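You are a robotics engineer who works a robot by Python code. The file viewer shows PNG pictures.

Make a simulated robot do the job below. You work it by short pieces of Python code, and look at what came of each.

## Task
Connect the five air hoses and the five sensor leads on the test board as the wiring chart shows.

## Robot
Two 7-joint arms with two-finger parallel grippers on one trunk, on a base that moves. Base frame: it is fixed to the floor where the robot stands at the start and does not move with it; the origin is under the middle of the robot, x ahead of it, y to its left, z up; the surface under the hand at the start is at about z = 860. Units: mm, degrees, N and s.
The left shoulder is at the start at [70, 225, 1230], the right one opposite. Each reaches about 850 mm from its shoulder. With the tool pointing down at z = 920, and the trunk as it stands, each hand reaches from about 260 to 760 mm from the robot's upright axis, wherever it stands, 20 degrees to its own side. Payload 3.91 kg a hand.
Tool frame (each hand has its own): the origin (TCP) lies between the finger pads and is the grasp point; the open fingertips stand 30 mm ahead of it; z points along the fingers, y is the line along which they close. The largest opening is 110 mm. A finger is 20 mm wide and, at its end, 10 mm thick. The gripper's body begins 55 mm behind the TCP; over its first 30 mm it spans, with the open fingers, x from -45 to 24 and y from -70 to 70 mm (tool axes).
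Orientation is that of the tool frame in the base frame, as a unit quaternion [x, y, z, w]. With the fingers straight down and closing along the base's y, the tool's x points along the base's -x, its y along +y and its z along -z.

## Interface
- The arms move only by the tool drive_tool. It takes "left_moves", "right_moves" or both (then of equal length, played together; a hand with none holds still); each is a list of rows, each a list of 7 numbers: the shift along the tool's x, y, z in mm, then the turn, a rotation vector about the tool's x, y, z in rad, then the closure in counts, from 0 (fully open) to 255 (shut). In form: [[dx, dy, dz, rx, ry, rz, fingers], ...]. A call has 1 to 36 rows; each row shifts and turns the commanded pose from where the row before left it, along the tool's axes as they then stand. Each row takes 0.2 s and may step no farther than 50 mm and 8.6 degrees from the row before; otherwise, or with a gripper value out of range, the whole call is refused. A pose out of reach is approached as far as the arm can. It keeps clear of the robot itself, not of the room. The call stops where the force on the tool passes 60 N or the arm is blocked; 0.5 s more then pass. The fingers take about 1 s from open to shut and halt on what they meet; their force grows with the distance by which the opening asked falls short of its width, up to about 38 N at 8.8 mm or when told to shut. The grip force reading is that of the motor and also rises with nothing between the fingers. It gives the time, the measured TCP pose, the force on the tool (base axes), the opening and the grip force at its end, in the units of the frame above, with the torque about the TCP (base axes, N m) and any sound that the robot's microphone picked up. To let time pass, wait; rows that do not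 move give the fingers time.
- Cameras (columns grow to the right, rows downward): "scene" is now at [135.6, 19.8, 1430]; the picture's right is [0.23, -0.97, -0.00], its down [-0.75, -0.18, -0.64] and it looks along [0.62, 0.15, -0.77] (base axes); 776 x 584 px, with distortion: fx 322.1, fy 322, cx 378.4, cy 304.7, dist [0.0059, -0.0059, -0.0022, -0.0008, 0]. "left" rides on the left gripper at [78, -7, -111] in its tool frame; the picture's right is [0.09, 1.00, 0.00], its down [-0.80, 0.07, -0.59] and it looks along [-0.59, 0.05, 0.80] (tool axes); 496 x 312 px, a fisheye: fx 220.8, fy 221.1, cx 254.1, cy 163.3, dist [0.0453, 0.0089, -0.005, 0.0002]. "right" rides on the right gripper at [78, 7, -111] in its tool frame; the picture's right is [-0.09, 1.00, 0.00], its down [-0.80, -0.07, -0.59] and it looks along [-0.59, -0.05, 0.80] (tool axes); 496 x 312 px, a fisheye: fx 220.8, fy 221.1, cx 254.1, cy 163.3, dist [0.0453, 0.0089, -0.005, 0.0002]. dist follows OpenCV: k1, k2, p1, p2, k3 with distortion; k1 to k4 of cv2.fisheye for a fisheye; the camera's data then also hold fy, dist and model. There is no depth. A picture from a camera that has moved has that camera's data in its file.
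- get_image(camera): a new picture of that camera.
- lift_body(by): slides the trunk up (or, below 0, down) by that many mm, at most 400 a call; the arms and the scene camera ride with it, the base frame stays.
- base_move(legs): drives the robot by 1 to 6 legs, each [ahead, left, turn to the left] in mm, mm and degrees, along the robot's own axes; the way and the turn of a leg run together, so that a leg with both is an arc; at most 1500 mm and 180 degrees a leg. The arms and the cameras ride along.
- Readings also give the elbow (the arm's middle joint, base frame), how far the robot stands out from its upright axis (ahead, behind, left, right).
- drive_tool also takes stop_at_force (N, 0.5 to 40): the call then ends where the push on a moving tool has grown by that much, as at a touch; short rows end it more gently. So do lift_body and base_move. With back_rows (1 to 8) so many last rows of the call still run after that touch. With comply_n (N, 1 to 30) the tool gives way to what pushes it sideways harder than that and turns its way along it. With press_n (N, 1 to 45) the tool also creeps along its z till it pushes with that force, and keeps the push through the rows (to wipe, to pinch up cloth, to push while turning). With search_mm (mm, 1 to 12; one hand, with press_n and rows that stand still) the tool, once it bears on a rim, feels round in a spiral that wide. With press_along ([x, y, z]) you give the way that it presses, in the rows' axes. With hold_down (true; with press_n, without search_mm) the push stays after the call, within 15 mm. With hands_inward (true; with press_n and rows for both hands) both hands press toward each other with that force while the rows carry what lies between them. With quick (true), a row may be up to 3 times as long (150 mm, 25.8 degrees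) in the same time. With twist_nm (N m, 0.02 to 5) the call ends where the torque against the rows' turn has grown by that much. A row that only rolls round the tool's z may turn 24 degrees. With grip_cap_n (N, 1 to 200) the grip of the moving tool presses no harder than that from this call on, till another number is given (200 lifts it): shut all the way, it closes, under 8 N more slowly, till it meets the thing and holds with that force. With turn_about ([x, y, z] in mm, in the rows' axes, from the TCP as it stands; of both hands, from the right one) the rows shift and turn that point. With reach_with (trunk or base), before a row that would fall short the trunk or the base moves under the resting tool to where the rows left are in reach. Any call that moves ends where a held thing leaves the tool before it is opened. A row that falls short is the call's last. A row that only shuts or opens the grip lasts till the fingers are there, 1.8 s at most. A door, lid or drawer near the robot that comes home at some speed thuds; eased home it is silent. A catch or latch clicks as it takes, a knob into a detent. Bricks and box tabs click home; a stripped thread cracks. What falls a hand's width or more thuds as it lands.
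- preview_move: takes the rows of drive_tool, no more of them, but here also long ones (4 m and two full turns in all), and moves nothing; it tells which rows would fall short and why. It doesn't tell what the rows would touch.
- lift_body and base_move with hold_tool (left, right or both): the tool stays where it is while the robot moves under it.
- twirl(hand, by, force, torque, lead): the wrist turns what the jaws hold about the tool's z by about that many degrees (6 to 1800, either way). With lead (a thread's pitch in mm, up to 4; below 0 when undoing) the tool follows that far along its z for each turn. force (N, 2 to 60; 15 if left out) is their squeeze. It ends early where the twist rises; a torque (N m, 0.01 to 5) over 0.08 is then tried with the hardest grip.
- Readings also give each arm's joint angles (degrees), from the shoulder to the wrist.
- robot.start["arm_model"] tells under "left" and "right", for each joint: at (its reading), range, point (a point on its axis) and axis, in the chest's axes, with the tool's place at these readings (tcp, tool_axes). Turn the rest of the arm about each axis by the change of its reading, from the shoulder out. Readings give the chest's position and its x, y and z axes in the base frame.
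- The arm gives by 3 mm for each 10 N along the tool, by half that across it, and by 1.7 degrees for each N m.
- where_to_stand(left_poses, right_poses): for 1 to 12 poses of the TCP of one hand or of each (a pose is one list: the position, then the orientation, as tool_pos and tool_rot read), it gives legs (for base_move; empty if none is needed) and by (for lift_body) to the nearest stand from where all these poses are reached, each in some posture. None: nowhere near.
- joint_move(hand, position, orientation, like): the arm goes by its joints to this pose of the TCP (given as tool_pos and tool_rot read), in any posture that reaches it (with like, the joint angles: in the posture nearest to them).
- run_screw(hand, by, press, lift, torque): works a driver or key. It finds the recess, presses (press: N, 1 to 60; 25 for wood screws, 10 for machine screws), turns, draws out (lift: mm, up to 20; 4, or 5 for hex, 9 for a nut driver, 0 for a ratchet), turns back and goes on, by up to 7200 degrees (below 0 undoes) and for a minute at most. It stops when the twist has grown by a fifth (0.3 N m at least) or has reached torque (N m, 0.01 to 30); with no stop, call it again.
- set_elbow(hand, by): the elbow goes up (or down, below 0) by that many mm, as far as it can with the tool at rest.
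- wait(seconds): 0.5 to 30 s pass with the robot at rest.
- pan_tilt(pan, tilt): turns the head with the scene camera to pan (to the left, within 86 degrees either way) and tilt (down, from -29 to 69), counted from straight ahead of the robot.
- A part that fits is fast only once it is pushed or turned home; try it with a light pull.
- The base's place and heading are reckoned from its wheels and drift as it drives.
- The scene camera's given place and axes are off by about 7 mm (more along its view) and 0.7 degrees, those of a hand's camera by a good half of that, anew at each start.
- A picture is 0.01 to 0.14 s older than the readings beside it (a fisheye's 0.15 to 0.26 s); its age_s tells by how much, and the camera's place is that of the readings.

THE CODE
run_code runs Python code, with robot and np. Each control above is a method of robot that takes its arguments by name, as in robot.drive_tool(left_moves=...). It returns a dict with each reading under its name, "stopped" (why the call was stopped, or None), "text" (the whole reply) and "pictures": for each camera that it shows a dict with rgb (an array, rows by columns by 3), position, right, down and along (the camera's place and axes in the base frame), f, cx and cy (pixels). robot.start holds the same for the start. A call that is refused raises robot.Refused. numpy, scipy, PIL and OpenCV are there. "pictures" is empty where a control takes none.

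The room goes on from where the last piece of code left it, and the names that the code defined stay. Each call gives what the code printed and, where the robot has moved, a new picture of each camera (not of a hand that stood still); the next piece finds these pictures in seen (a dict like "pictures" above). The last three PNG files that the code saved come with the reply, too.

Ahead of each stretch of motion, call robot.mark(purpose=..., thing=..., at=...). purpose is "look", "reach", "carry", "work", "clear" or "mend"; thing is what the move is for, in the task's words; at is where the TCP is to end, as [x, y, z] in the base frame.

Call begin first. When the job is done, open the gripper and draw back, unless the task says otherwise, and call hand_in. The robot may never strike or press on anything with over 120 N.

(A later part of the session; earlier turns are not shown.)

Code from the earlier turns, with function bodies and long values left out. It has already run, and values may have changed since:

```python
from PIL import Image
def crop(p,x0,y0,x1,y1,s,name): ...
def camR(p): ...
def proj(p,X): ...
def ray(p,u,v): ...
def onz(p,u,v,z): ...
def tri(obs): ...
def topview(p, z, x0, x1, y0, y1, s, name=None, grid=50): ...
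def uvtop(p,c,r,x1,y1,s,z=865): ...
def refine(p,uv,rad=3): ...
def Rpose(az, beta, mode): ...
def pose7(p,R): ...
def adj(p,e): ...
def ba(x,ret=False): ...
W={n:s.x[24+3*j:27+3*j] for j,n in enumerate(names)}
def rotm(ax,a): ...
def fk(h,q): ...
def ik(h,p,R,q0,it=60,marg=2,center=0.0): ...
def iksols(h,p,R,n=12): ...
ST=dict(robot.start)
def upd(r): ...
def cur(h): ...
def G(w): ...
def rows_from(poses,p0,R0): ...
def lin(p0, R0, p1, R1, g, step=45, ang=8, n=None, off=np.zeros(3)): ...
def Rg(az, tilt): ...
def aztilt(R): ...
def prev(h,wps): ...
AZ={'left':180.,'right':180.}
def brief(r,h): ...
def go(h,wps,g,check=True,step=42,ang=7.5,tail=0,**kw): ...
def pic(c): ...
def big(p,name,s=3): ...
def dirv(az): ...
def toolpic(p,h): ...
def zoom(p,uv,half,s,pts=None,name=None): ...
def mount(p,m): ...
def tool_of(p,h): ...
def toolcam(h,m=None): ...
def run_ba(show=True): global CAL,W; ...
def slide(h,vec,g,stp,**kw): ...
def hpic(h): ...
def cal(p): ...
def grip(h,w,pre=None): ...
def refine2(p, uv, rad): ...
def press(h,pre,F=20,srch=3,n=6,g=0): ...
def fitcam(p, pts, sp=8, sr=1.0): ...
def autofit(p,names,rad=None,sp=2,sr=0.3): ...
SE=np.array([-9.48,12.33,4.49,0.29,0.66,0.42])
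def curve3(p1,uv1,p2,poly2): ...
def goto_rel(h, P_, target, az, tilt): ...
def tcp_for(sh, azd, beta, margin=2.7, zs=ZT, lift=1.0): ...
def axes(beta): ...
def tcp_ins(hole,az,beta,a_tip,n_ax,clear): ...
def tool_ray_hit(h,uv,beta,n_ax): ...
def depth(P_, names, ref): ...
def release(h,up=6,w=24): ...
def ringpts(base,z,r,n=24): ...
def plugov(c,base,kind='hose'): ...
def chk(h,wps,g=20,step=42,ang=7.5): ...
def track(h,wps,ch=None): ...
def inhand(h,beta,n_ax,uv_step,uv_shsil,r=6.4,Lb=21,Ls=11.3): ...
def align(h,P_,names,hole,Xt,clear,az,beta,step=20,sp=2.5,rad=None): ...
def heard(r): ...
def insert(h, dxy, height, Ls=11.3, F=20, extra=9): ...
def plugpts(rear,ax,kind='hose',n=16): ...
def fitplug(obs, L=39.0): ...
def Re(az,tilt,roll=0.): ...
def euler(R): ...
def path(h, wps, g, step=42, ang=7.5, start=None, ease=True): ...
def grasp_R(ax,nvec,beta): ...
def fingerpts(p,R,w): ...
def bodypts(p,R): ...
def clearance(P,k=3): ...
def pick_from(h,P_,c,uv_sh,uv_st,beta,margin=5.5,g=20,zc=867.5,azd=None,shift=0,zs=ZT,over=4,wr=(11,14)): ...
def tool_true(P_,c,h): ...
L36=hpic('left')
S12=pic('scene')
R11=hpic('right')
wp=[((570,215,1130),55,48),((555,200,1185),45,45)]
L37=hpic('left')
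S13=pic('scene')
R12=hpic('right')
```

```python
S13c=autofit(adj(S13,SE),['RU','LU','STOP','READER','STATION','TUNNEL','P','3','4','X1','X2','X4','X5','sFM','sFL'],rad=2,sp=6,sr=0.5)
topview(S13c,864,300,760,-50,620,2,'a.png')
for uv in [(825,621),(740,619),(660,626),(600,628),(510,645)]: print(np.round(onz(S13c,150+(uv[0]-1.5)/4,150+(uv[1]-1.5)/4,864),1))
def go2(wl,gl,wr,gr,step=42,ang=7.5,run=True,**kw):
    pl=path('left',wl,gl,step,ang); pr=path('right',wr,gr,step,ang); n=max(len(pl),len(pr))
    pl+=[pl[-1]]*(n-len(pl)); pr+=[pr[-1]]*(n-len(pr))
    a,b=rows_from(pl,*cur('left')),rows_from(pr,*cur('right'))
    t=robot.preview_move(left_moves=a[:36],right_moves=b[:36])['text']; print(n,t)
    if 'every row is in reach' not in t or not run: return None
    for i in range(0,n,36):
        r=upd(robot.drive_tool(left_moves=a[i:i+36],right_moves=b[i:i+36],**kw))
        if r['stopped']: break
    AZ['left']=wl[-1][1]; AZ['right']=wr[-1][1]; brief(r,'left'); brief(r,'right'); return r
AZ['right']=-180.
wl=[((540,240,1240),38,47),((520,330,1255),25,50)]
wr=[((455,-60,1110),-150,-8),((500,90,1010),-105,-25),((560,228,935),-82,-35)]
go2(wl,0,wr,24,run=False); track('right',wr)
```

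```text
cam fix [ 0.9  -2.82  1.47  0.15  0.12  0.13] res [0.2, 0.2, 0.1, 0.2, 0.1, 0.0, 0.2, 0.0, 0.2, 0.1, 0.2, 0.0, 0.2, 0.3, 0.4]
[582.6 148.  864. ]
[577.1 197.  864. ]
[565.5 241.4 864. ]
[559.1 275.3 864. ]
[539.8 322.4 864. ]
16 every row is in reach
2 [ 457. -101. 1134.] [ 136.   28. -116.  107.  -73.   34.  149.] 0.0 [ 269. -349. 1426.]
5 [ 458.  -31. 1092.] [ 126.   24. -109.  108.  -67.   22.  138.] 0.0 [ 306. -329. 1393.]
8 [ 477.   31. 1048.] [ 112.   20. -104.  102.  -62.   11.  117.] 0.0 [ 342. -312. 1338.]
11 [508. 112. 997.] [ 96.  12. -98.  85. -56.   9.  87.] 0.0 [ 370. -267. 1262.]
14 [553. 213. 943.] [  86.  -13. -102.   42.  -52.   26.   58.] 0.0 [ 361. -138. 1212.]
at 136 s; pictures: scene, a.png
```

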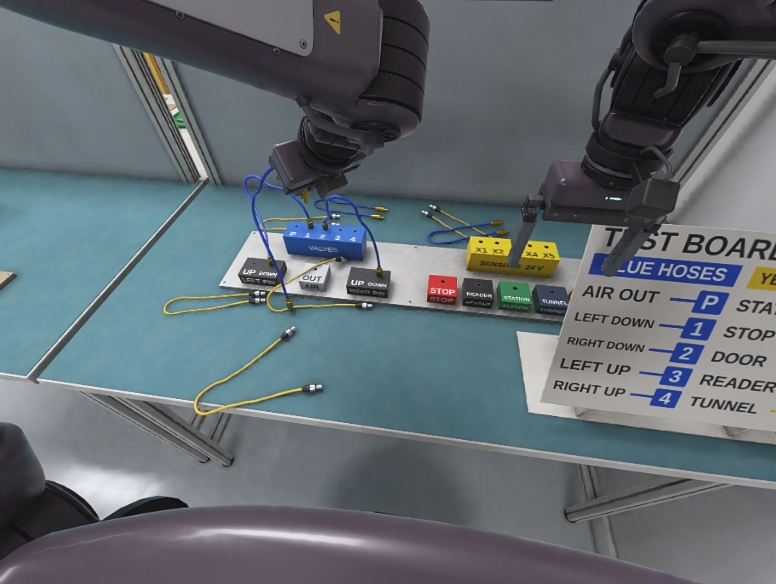

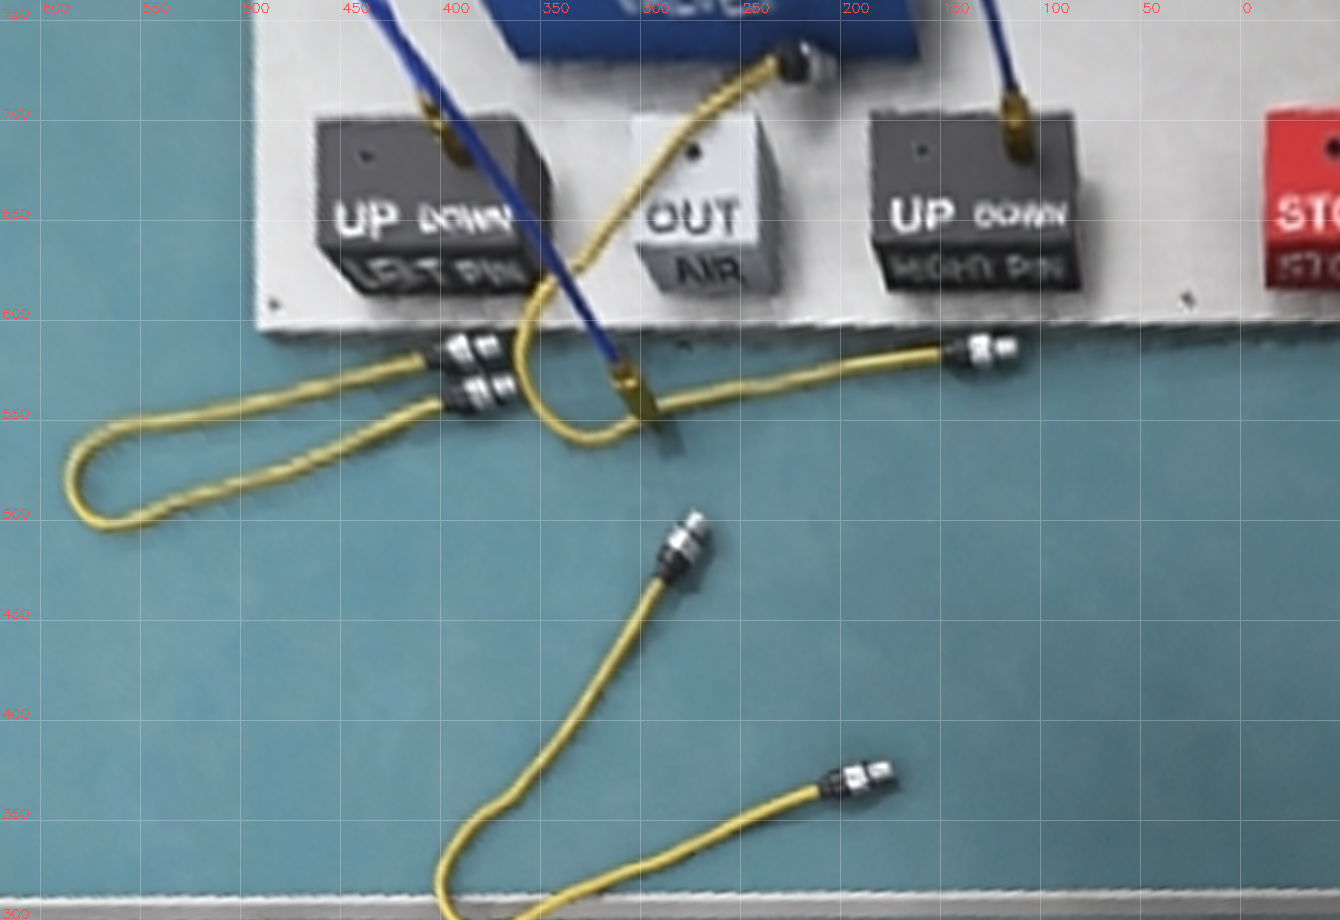

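```python
robot.mark(purpose="mend", thing="sensor lead lying across AIR OUT", at=[566,232,892])
wr=[((455,-60,1115),-150,-8),((500,90,1015),-105,-25),((563,231,930),-80,-35)]
r=go2(wl,0,wr,19,step=36)
R13=hpic('right'); S14=pic('scene'); L38=hpic('left')
big(R13,'a.png'); big(L38,'b.png')
```

```text
17 every row is in reach
t=140.6 left p=[ 518.7  330.2 1256. ] az=25.1 tilt=50.2 roll=0.1 F=[0.3, -0.1, -0.2] w=12.6 gf=38.4 q=[161.4, 53.7, -132.3, 119.3, -80.3, -7.9, -11.6] elbow=[140.5, 462.4, 1412.2] stop=None
   > left joints allow a turn about the tool's z of: [160.0, -180.0]
   > right joints allow a turn about the tool's z of: [50.0, -50.0]
t=140.6 right p=[562.2 229.9 930.9] az=-80.0 tilt=-34.8 roll=0.0 F=[0.2, 1.0, -0.1] w=19.5 gf=0.0 q=[92.0, -19.7, -129.3, 38.7, -22.2, 44.7, 81.7] elbow=[347.9, -111.2, 1235.5] stop=None
   > left joints allow a turn about the tool's z of: [160.0, -180.0]
   > right joints allow a turn about the tool's z of: [50.0, -50.0]
at 141 s; pictures: scene, right, left, a.png, b.png
```

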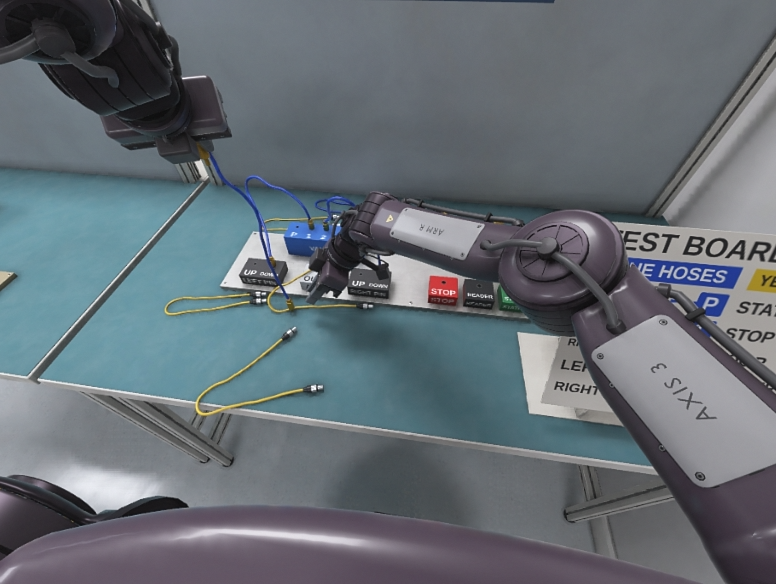

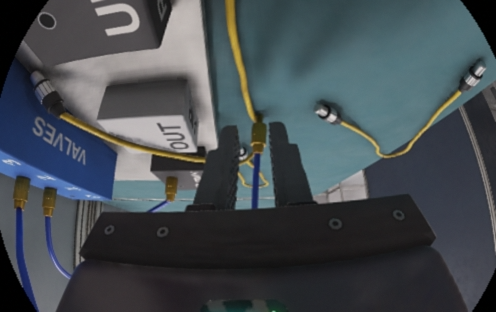

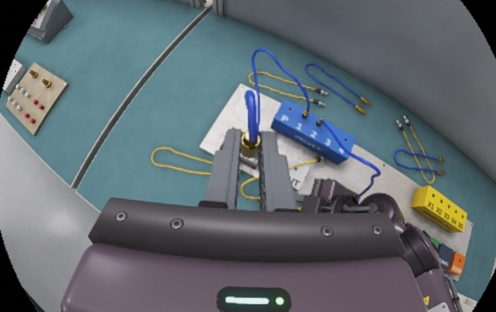

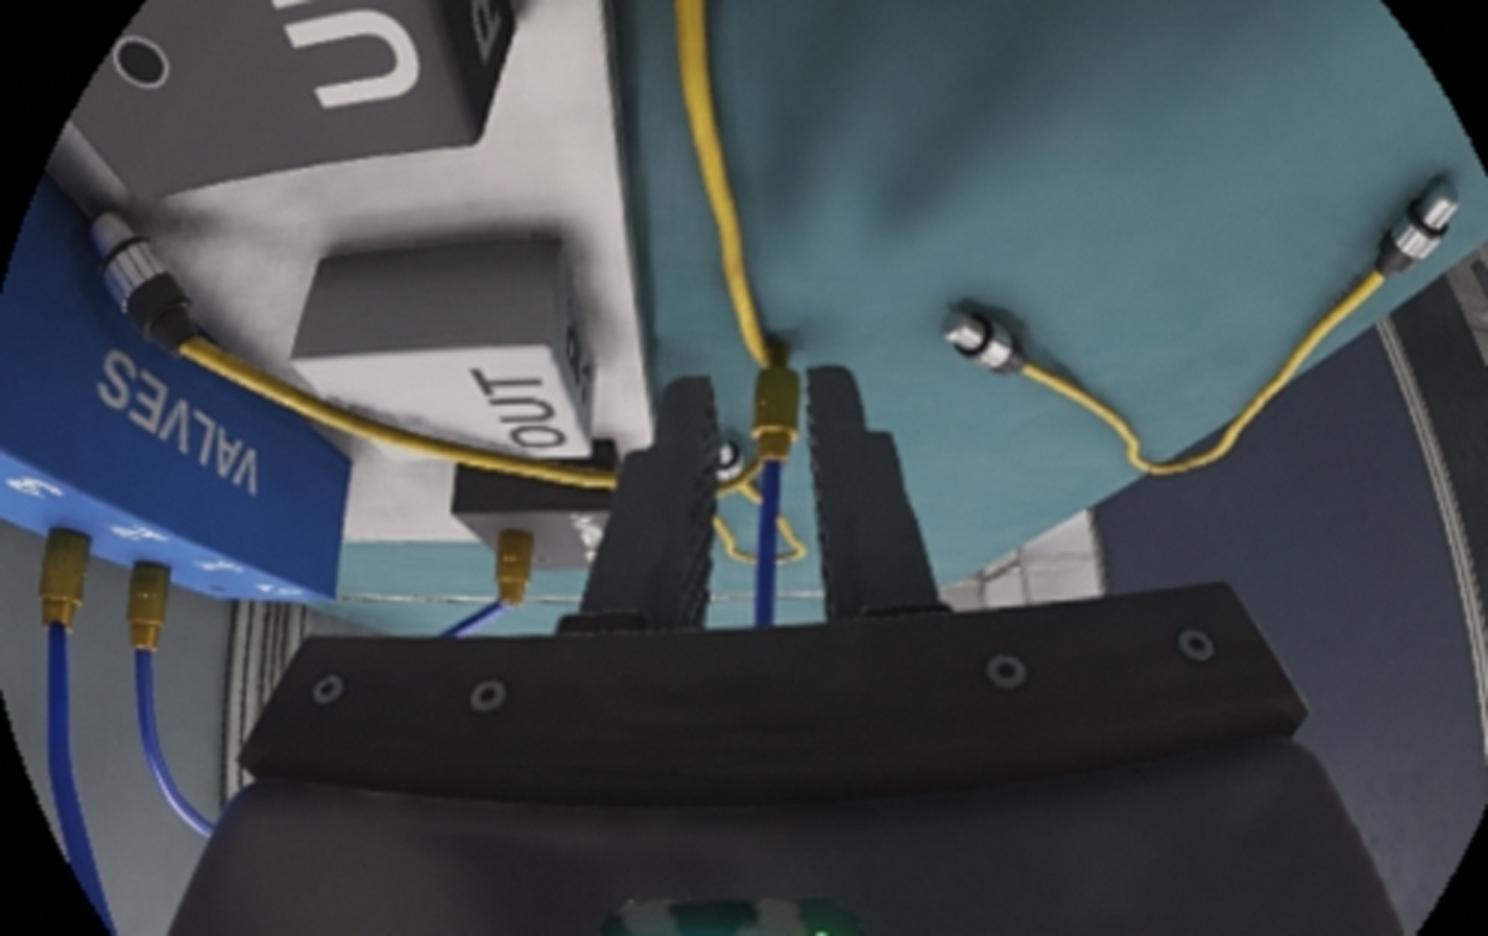

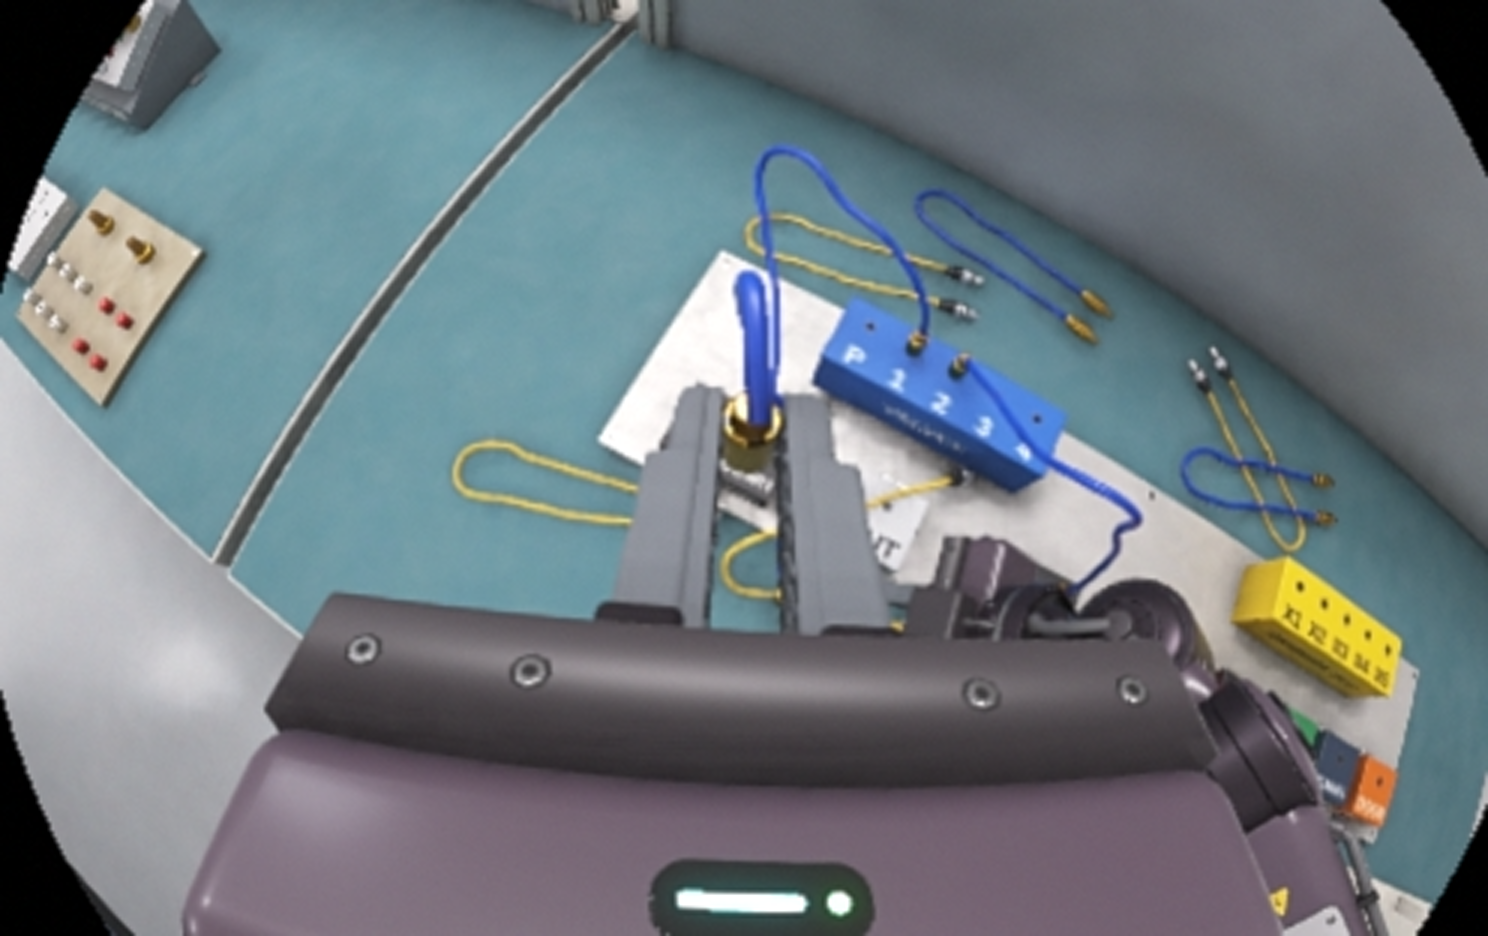

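```python
r=upd(robot.wait(seconds=1.0)); print([l for l in r['text'].split('\n') if 'force' in l])
R13=hpic('right'); S14=pic('scene')
S14c=autofit(adj(S14,SE),['LU','STOP','READER','P','sFM','sFL','sBL'],rad=2,sp=3,sr=0.3)
a=zoom(R13,(255,130),(35,45),10); b=zoom(S14,(288,292),(35,45),10); Image.fromarray(np.hstack([a,b])).save('a.png')
crop(S14,150,110,400,350,5,'b.png')
```

```text
['left_ft_force: [-0.9, -0.5, -0.5]', 'left_mean force: [0.12, 0.03, -1.47]', 'left_gripper_force: 38.5', 'right_ft_force: [-0.1, 0.4, 0.4]', 'right_mean force: [-0.18, -0.31, -0.06]', 'right_gripper_force: 0.1']
  cam fix [ 0.14  0.03  1.12 -0.    0.08  0.02] res [0.2, 0.1, 0.1, 0.2, 0.2, 0.3, 0.7]
at 142 s; pictures: scene, a.png, b.png
```

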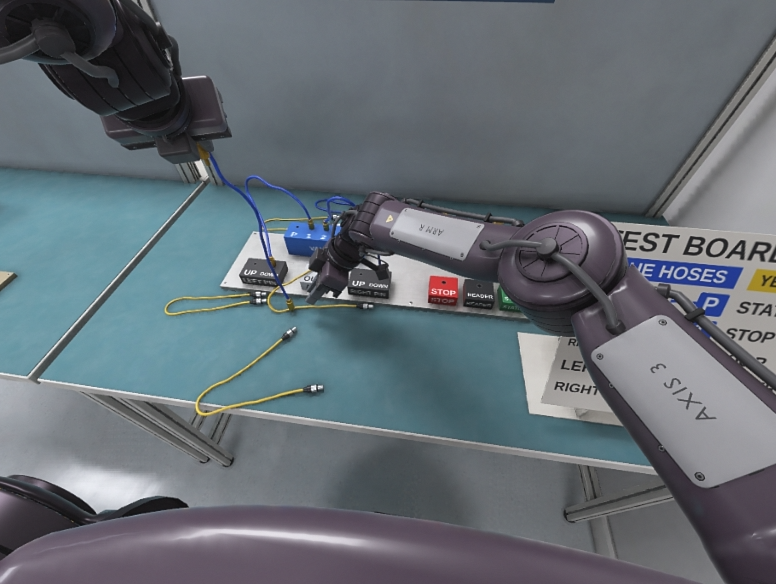

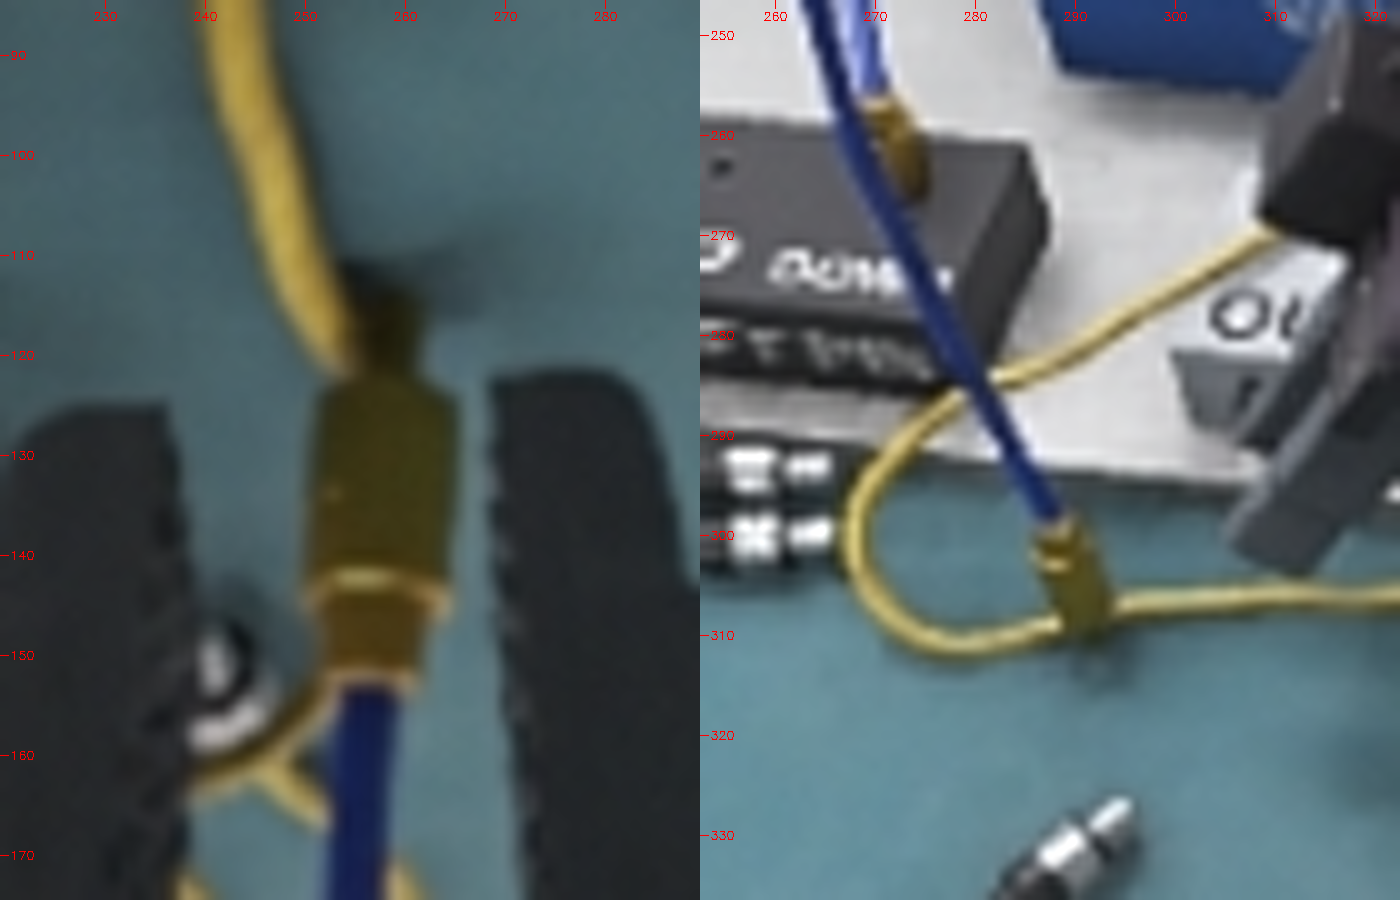

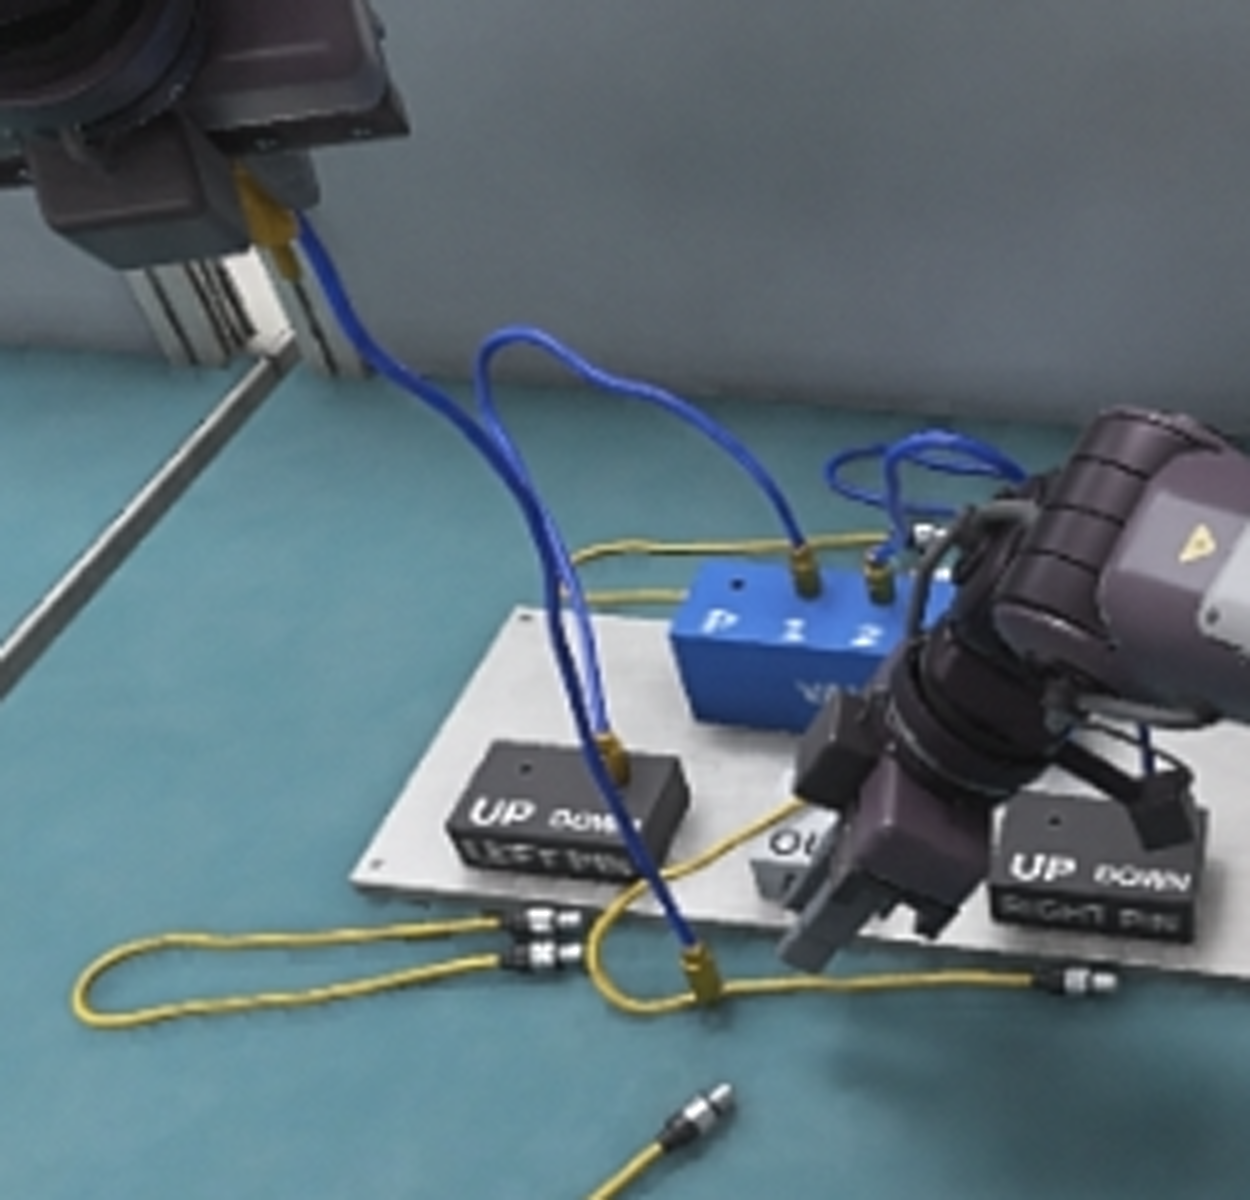

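```python
wp=[((540,345,1315),22,58)]
chk('left',wp)
r=go('left',wp,0,step=5,stop_at_force=5)
r=upd(robot.wait(seconds=0.6)); print([l for l in r['text'].split('\n') if 'left_mean force' in l])
R13=hpic('right'); S14=pic('scene')
big(R13,'a.png'); crop(S14,150,90,400,350,4,'b.png')
```

```text
3 1 every row is in reach
t=145.7 left p=[ 540.8  346.3 1315.4] az=21.9 tilt=58.1 roll=0.0 F=[-0.6, 0.8, 0.8] w=12.6 gf=38.2 q=[161.5, 56.3, -127.2, 113.6, -79.6, -12.5, -21.9] elbow=[139.5, 465.4, 1401.4] stop=None
   > left joints allow a turn about the tool's z of: [150.0, -190.0]
['left_mean force: [0.0, 0.2, -0.55]']
at 147 s; pictures: scene, left, a.png, b.png
```

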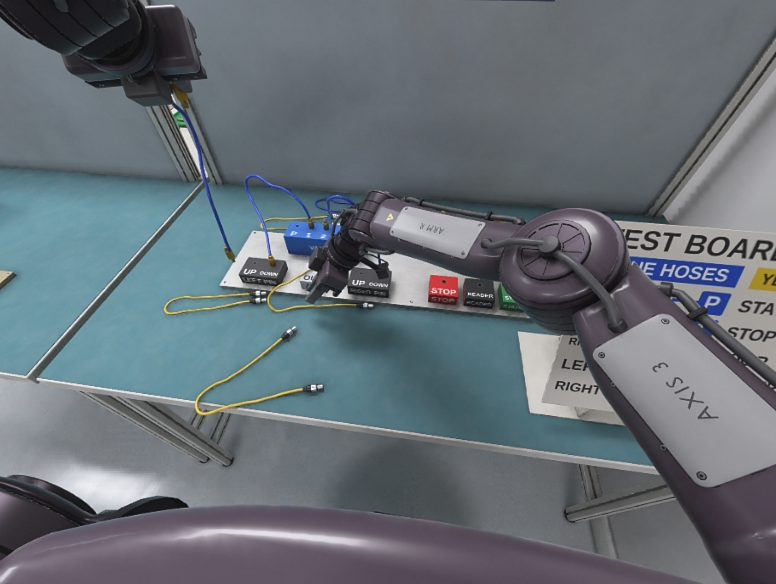

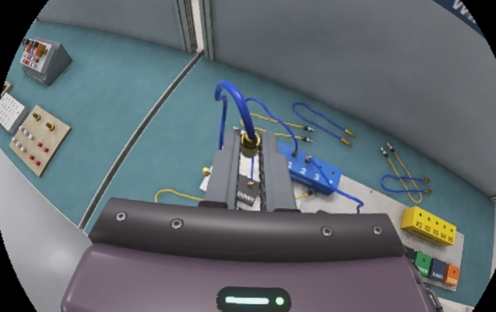

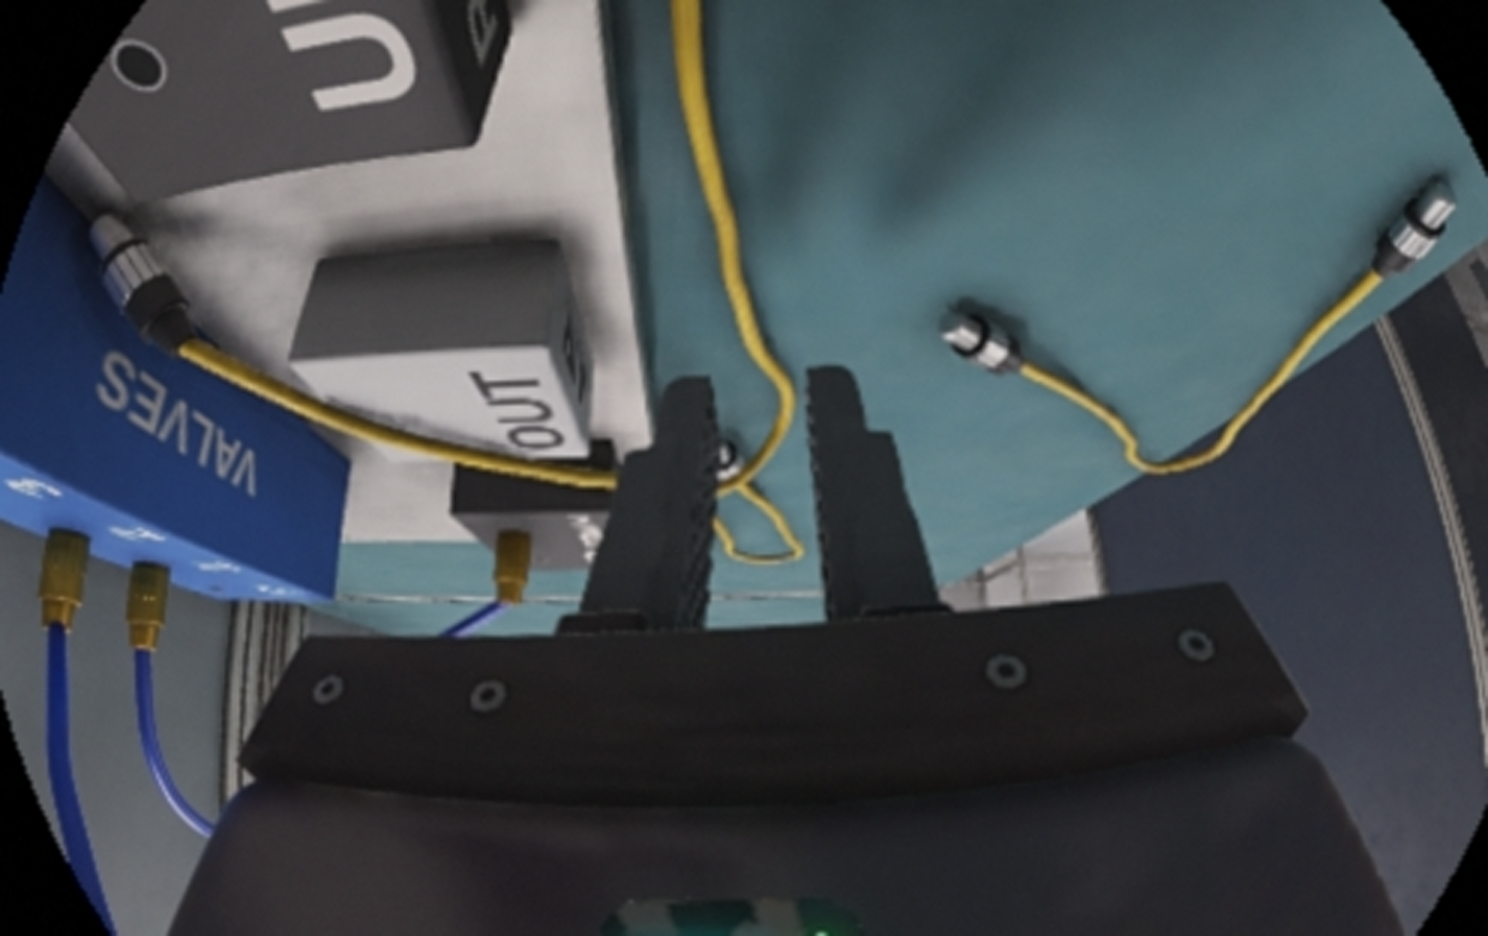

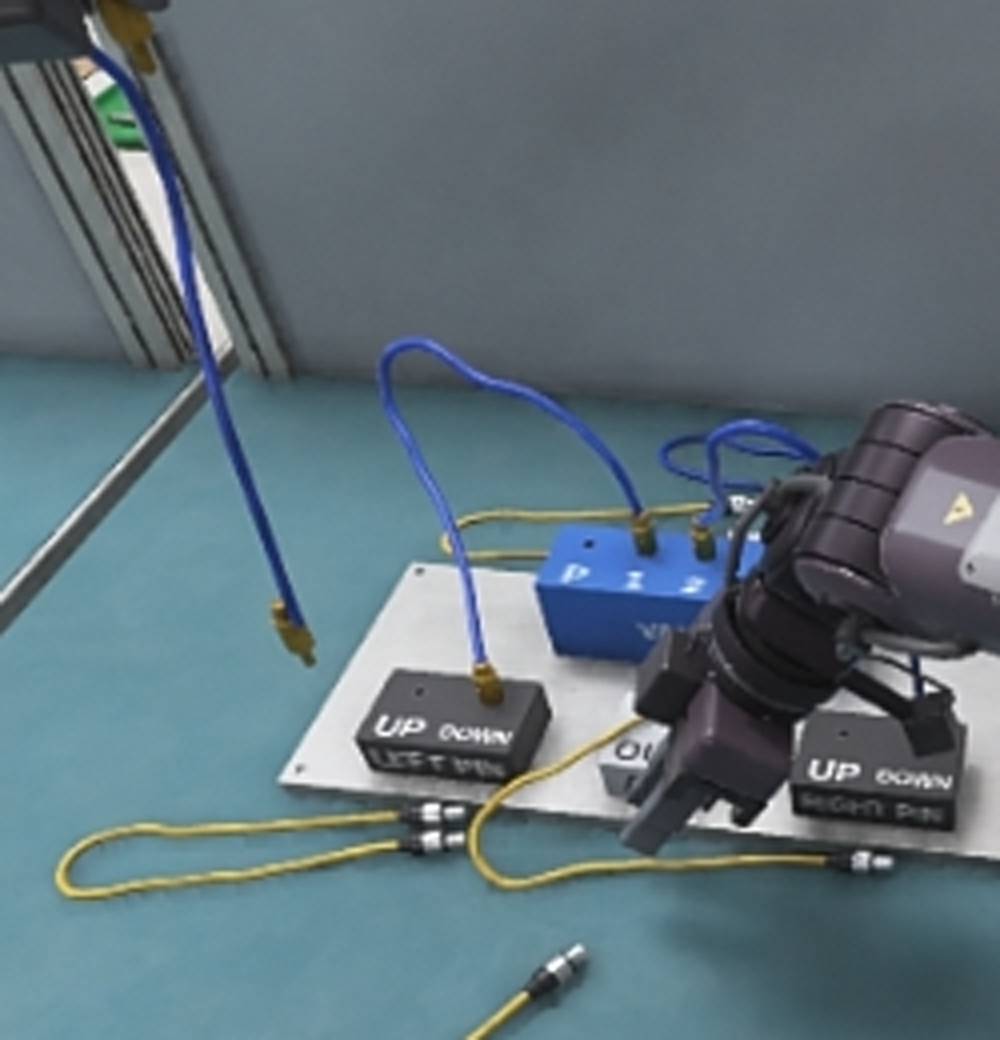

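```python
c=cal(R13); print(proj(c,W['RU']),refine2(R13,(46.3,21.6),11),proj(c,W['LD']),proj(c,W['2']),proj(c,W['1']))
print('edge',[np.round(onz(c,a/3,b/3,874),1) for a,b in [(601,10),(622,200),(645,400)]])
print('cable',[np.round(onz(c,a/3,b/3,863.5),1) for a,b in [(685,10),(700,130),(725,220),(738,290),(755,350)]])
print('AIR corners',[np.round(onz(c,a/3,b/3,902.8),1) for a,b in [(290,360),(545,345),(590,455)]])
tc=toolcam('right'); print(proj(tc,[[9,-10.75,30],[9,10.75,30]])*3+1,'seen (711,377) (808,367)')
print(tool_of(R13,'right')[0],cur('right')[0])
```

```text
[43.75518901 18.15864016] [45.74595189 21.26656478] [171.59417917 176.81311732] [ 21.60978421 176.87131579] [ 49.11574786 187.44292966]
edge [array([590.9, 172. , 874. ]), array([590.4, 216.7, 874. ]), array([590.5, 309.6, 874. ])]
cable [array([578. , 178.3, 863.5]), array([574.5, 206.6, 863.5]), array([567.8, 234.6, 863.5]), array([562.7, 263.2, 863.5]), array([555. , 295.4, 863.5])]
AIR corners [array([663.7, 227.3, 902.8]), array([605.2, 227. , 902.8]), array([604.1, 285.9, 902.8])]
[[709.05588135 376.60442437]
 [807.60079433 368.827655  ]] seen (711,377) (808,367)
[563.31225251 229.57376396 932.43942439] [561.8 230.4 930.6]
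at 147 s; pictures: none, as the robot has not moved
```

```python
p=cur('right')[0]; t1=p+[3.8,2.5,0]; t1[2]=904
r=go('right',[(t1,-80,-33)],18,step=15)
if r:
    r=slide('right',[0,0,-19.5],18,1.5,stop_at_force=2.5)
    if cur('right')[0][2]<894:
        r=grip('right',0,pre=[0,0,0.3])
        if ST['right_width']>1.5:
            p=cur('right')[0]
            r=go('right',[(p+[-15,-5,50],-80,-33),((455,190,1000),-80,-33)],0,step=25)
S15=pic('scene'); R14=hpic('right'); L39=hpic('left')
big(R14,'a.png'); crop(S15,150,150,450,425,4,'b.png'); big(L39,'c.png')
```

```text
NOT RUN: right hand would fall short: row 2, 3 (row 2: the arm would meet the robot's body; short by 10.0 mm and 1.0 degrees; the last pose is in reach with the trunk moved by -50.0 mm; with reach_with the robot looks for a place from which the rows are in reach)
at 150 s; pictures: scene, a.png, b.png, c.png
```

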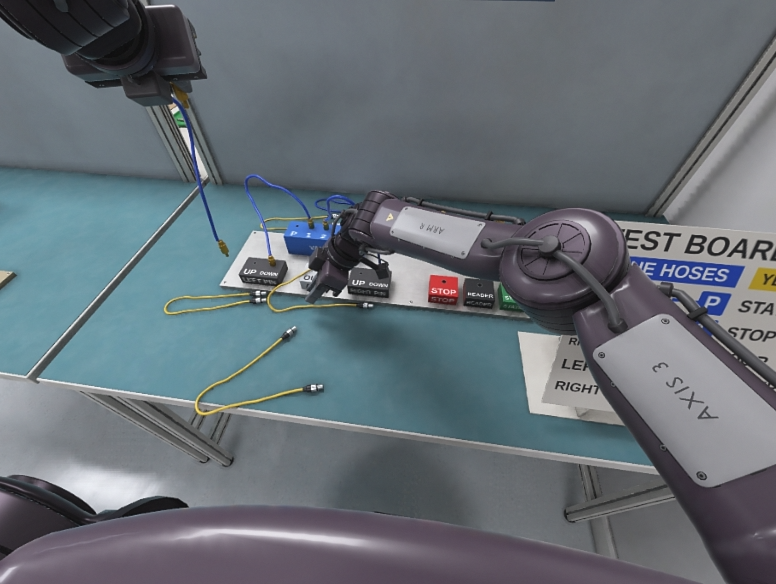

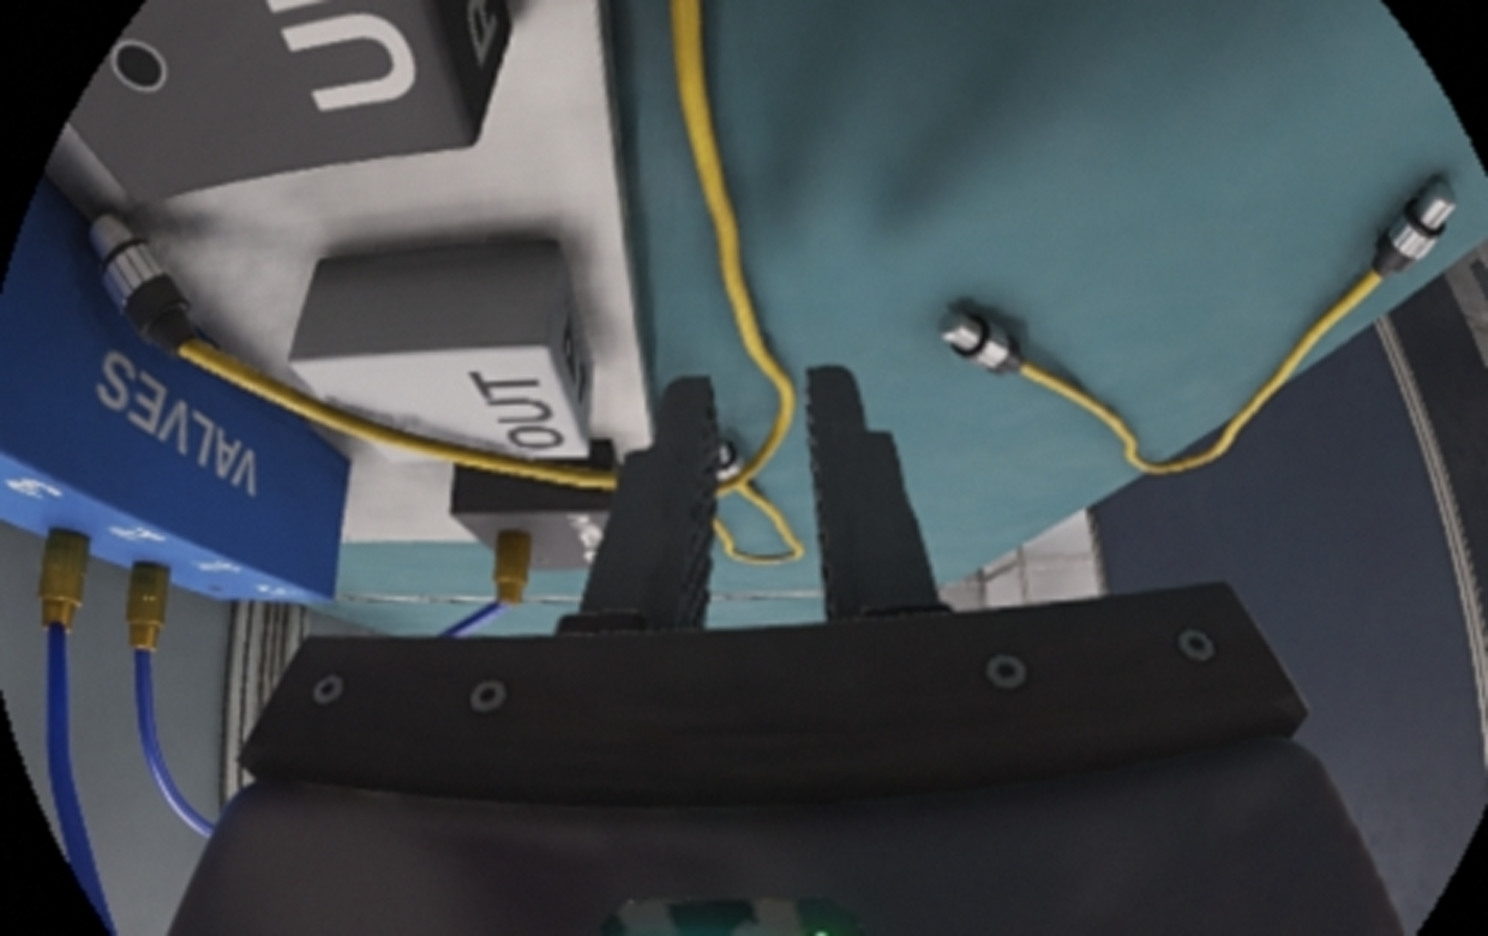

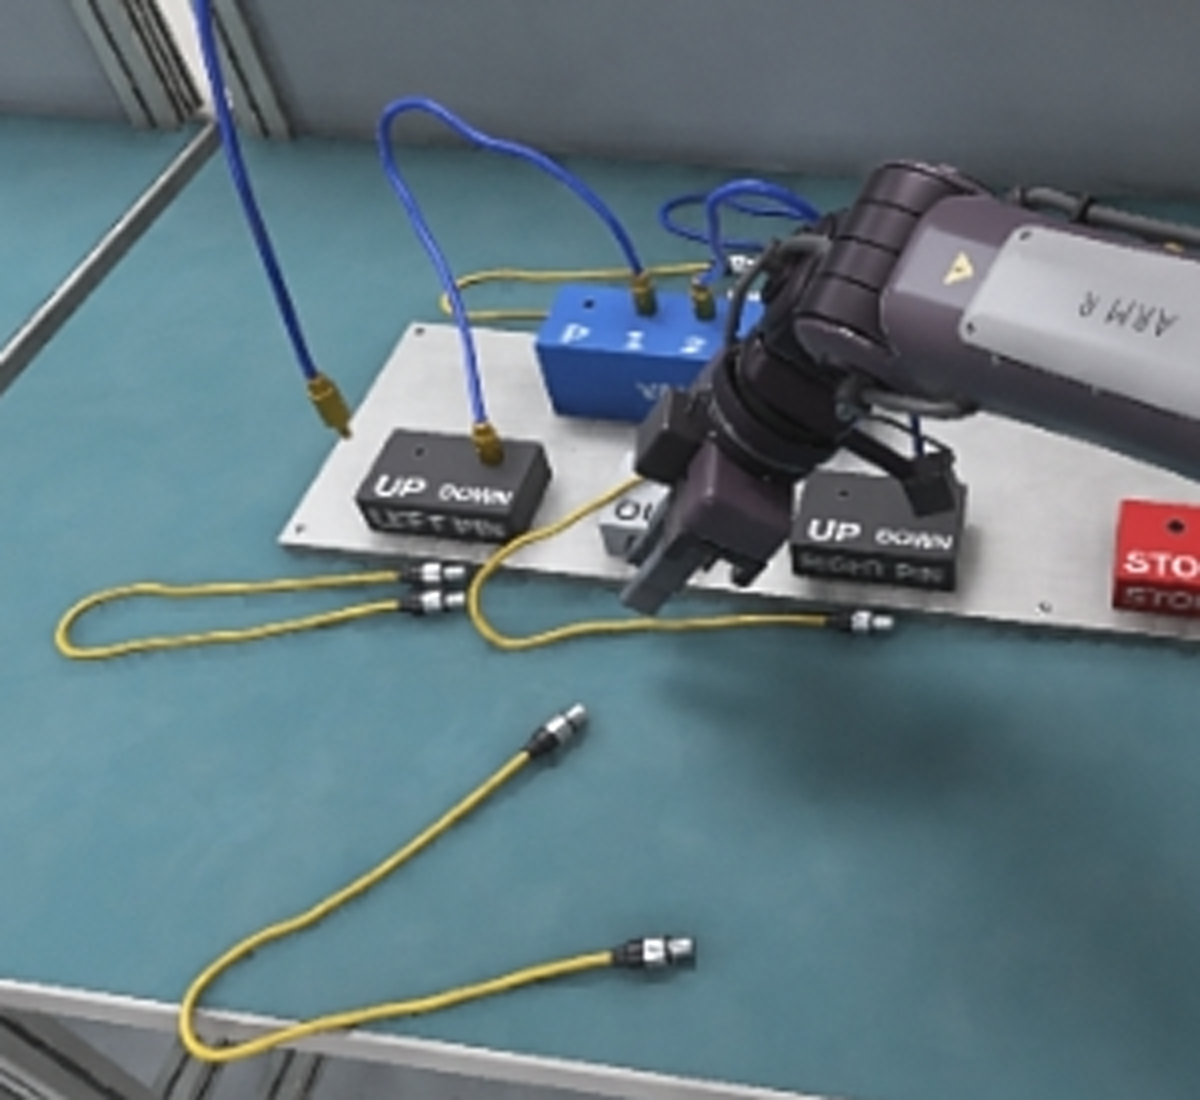

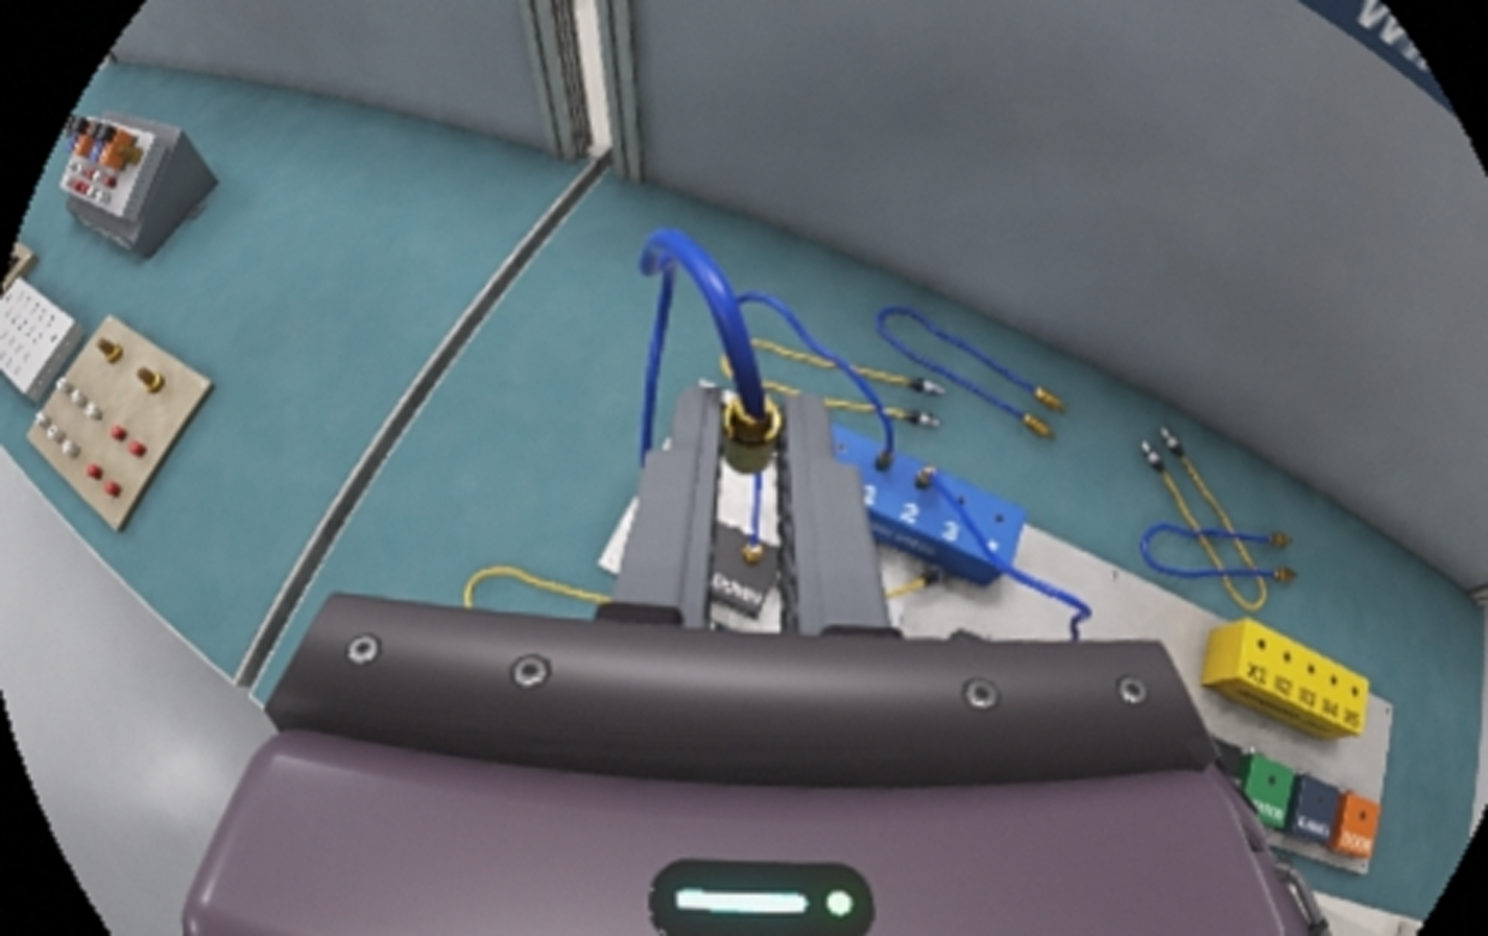

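```python
p=cur('right')[0]
wp=[(p+[3.8,1,0],-80,-38)]
r=go('right',wp,18,step=15)
if r:
    r=upd(robot.lift_body(by=-31)); brief(r,'right')
    p,R=cur('right'); print(robot.preview_move(right_moves=[[float(v) for v in R.T@np.array([0,0,-12.])]+[0,0,0,G(18)]])['text'])
    r=slide('right',[0,0,-13.5],18,1.3,stop_at_force=2.5)
    if cur('right')[0][2]<893:
        r=grip('right',0,pre=[0,0,0.3])
        if ST['right_width']>1.5:
            p=cur('right')[0]
            r=go('right',[(p+[-15,-5,50],-80,-38),((455,190,990),-80,-38)],0,step=25)
S15=pic('scene'); R14=hpic('right')
big(R14,'a.png'); crop(S15,150,150,450,425,4,'b.png')
```

```text
t=154.2 right p=[566.3 231.  930.3] az=-79.9 tilt=-38.3 roll=0.1 F=[-0.2, -0.4, -0.2] w=17.8 gf=0.2 q=[90.7, -18.0, -127.6, 38.5, -20.2, 45.0, 80.8] elbow=[352.8, -116.7, 1227.0] stop=None
   > right joints allow a turn about the tool's z of: [60.0, -280.0]
t=155.3 right p=[566.9 230.3 900.6] az=-79.9 tilt=-38.3 roll=0.1 F=[1.1, -0.2, -0.2] w=17.8 gf=0.1 q=[91.2, -18.3, -130.7, 39.1, -15.6, 45.4, 84.9] elbow=[350.2, -116.3, 1198.5] stop=None
every row is in reach
t=157.9 right p=[565.9 231.3 889.7] az=-79.9 tilt=-38.3 roll=0.1 F=[-0.5, 0.0, 0.5] w=17.8 gf=0.0 q=[89.6, -19.0, -131.3, 37.3, -15.5, 45.5, 84.3] elbow=[347.7, -114.4, 1189.9] stop=stopped in row 10 (right hand): the force on the tool changed by as much as was asked; the commanded pose now lies on the row's line, as far along as the tool got
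   > right joints allow a turn about the tool's z of: [50.0, -270.0]
   > stopped in row 10 (right hand): the force on the tool changed by as much as was asked; the commanded pose now lies on the row's line, as far along as the tool got
t=158.9 right p=[566.4 231.4 891.3] az=-79.9 tilt=-38.2 roll=-0.3 F=[-0.1, 0.4, -0.3] w=3.2 gf=38.2 q=[90.0, -18.7, -131.1, 38.2, -15.5, 44.8, 84.2] elbow=[348.3, -115.3, 1194.6] stop=None
   > right joints allow a turn about the tool's z of: [60.0, -270.0]
t=161.1 right p=[454.5 190.9 989.1] az=-80.1 tilt=-38.1 roll=0.3 F=[0.7, 0.2, -0.8] w=3.2 gf=37.8 q=[108.6, 3.9, -115.1, 87.0, -26.2, 25.7, 89.5] elbow=[356.4, -229.1, 1290.2] stop=None
   > right joints allow a turn about the tool's z of: [120.0, -290.0]
at 161 s; pictures: scene, right, left, a.png, b.png
```

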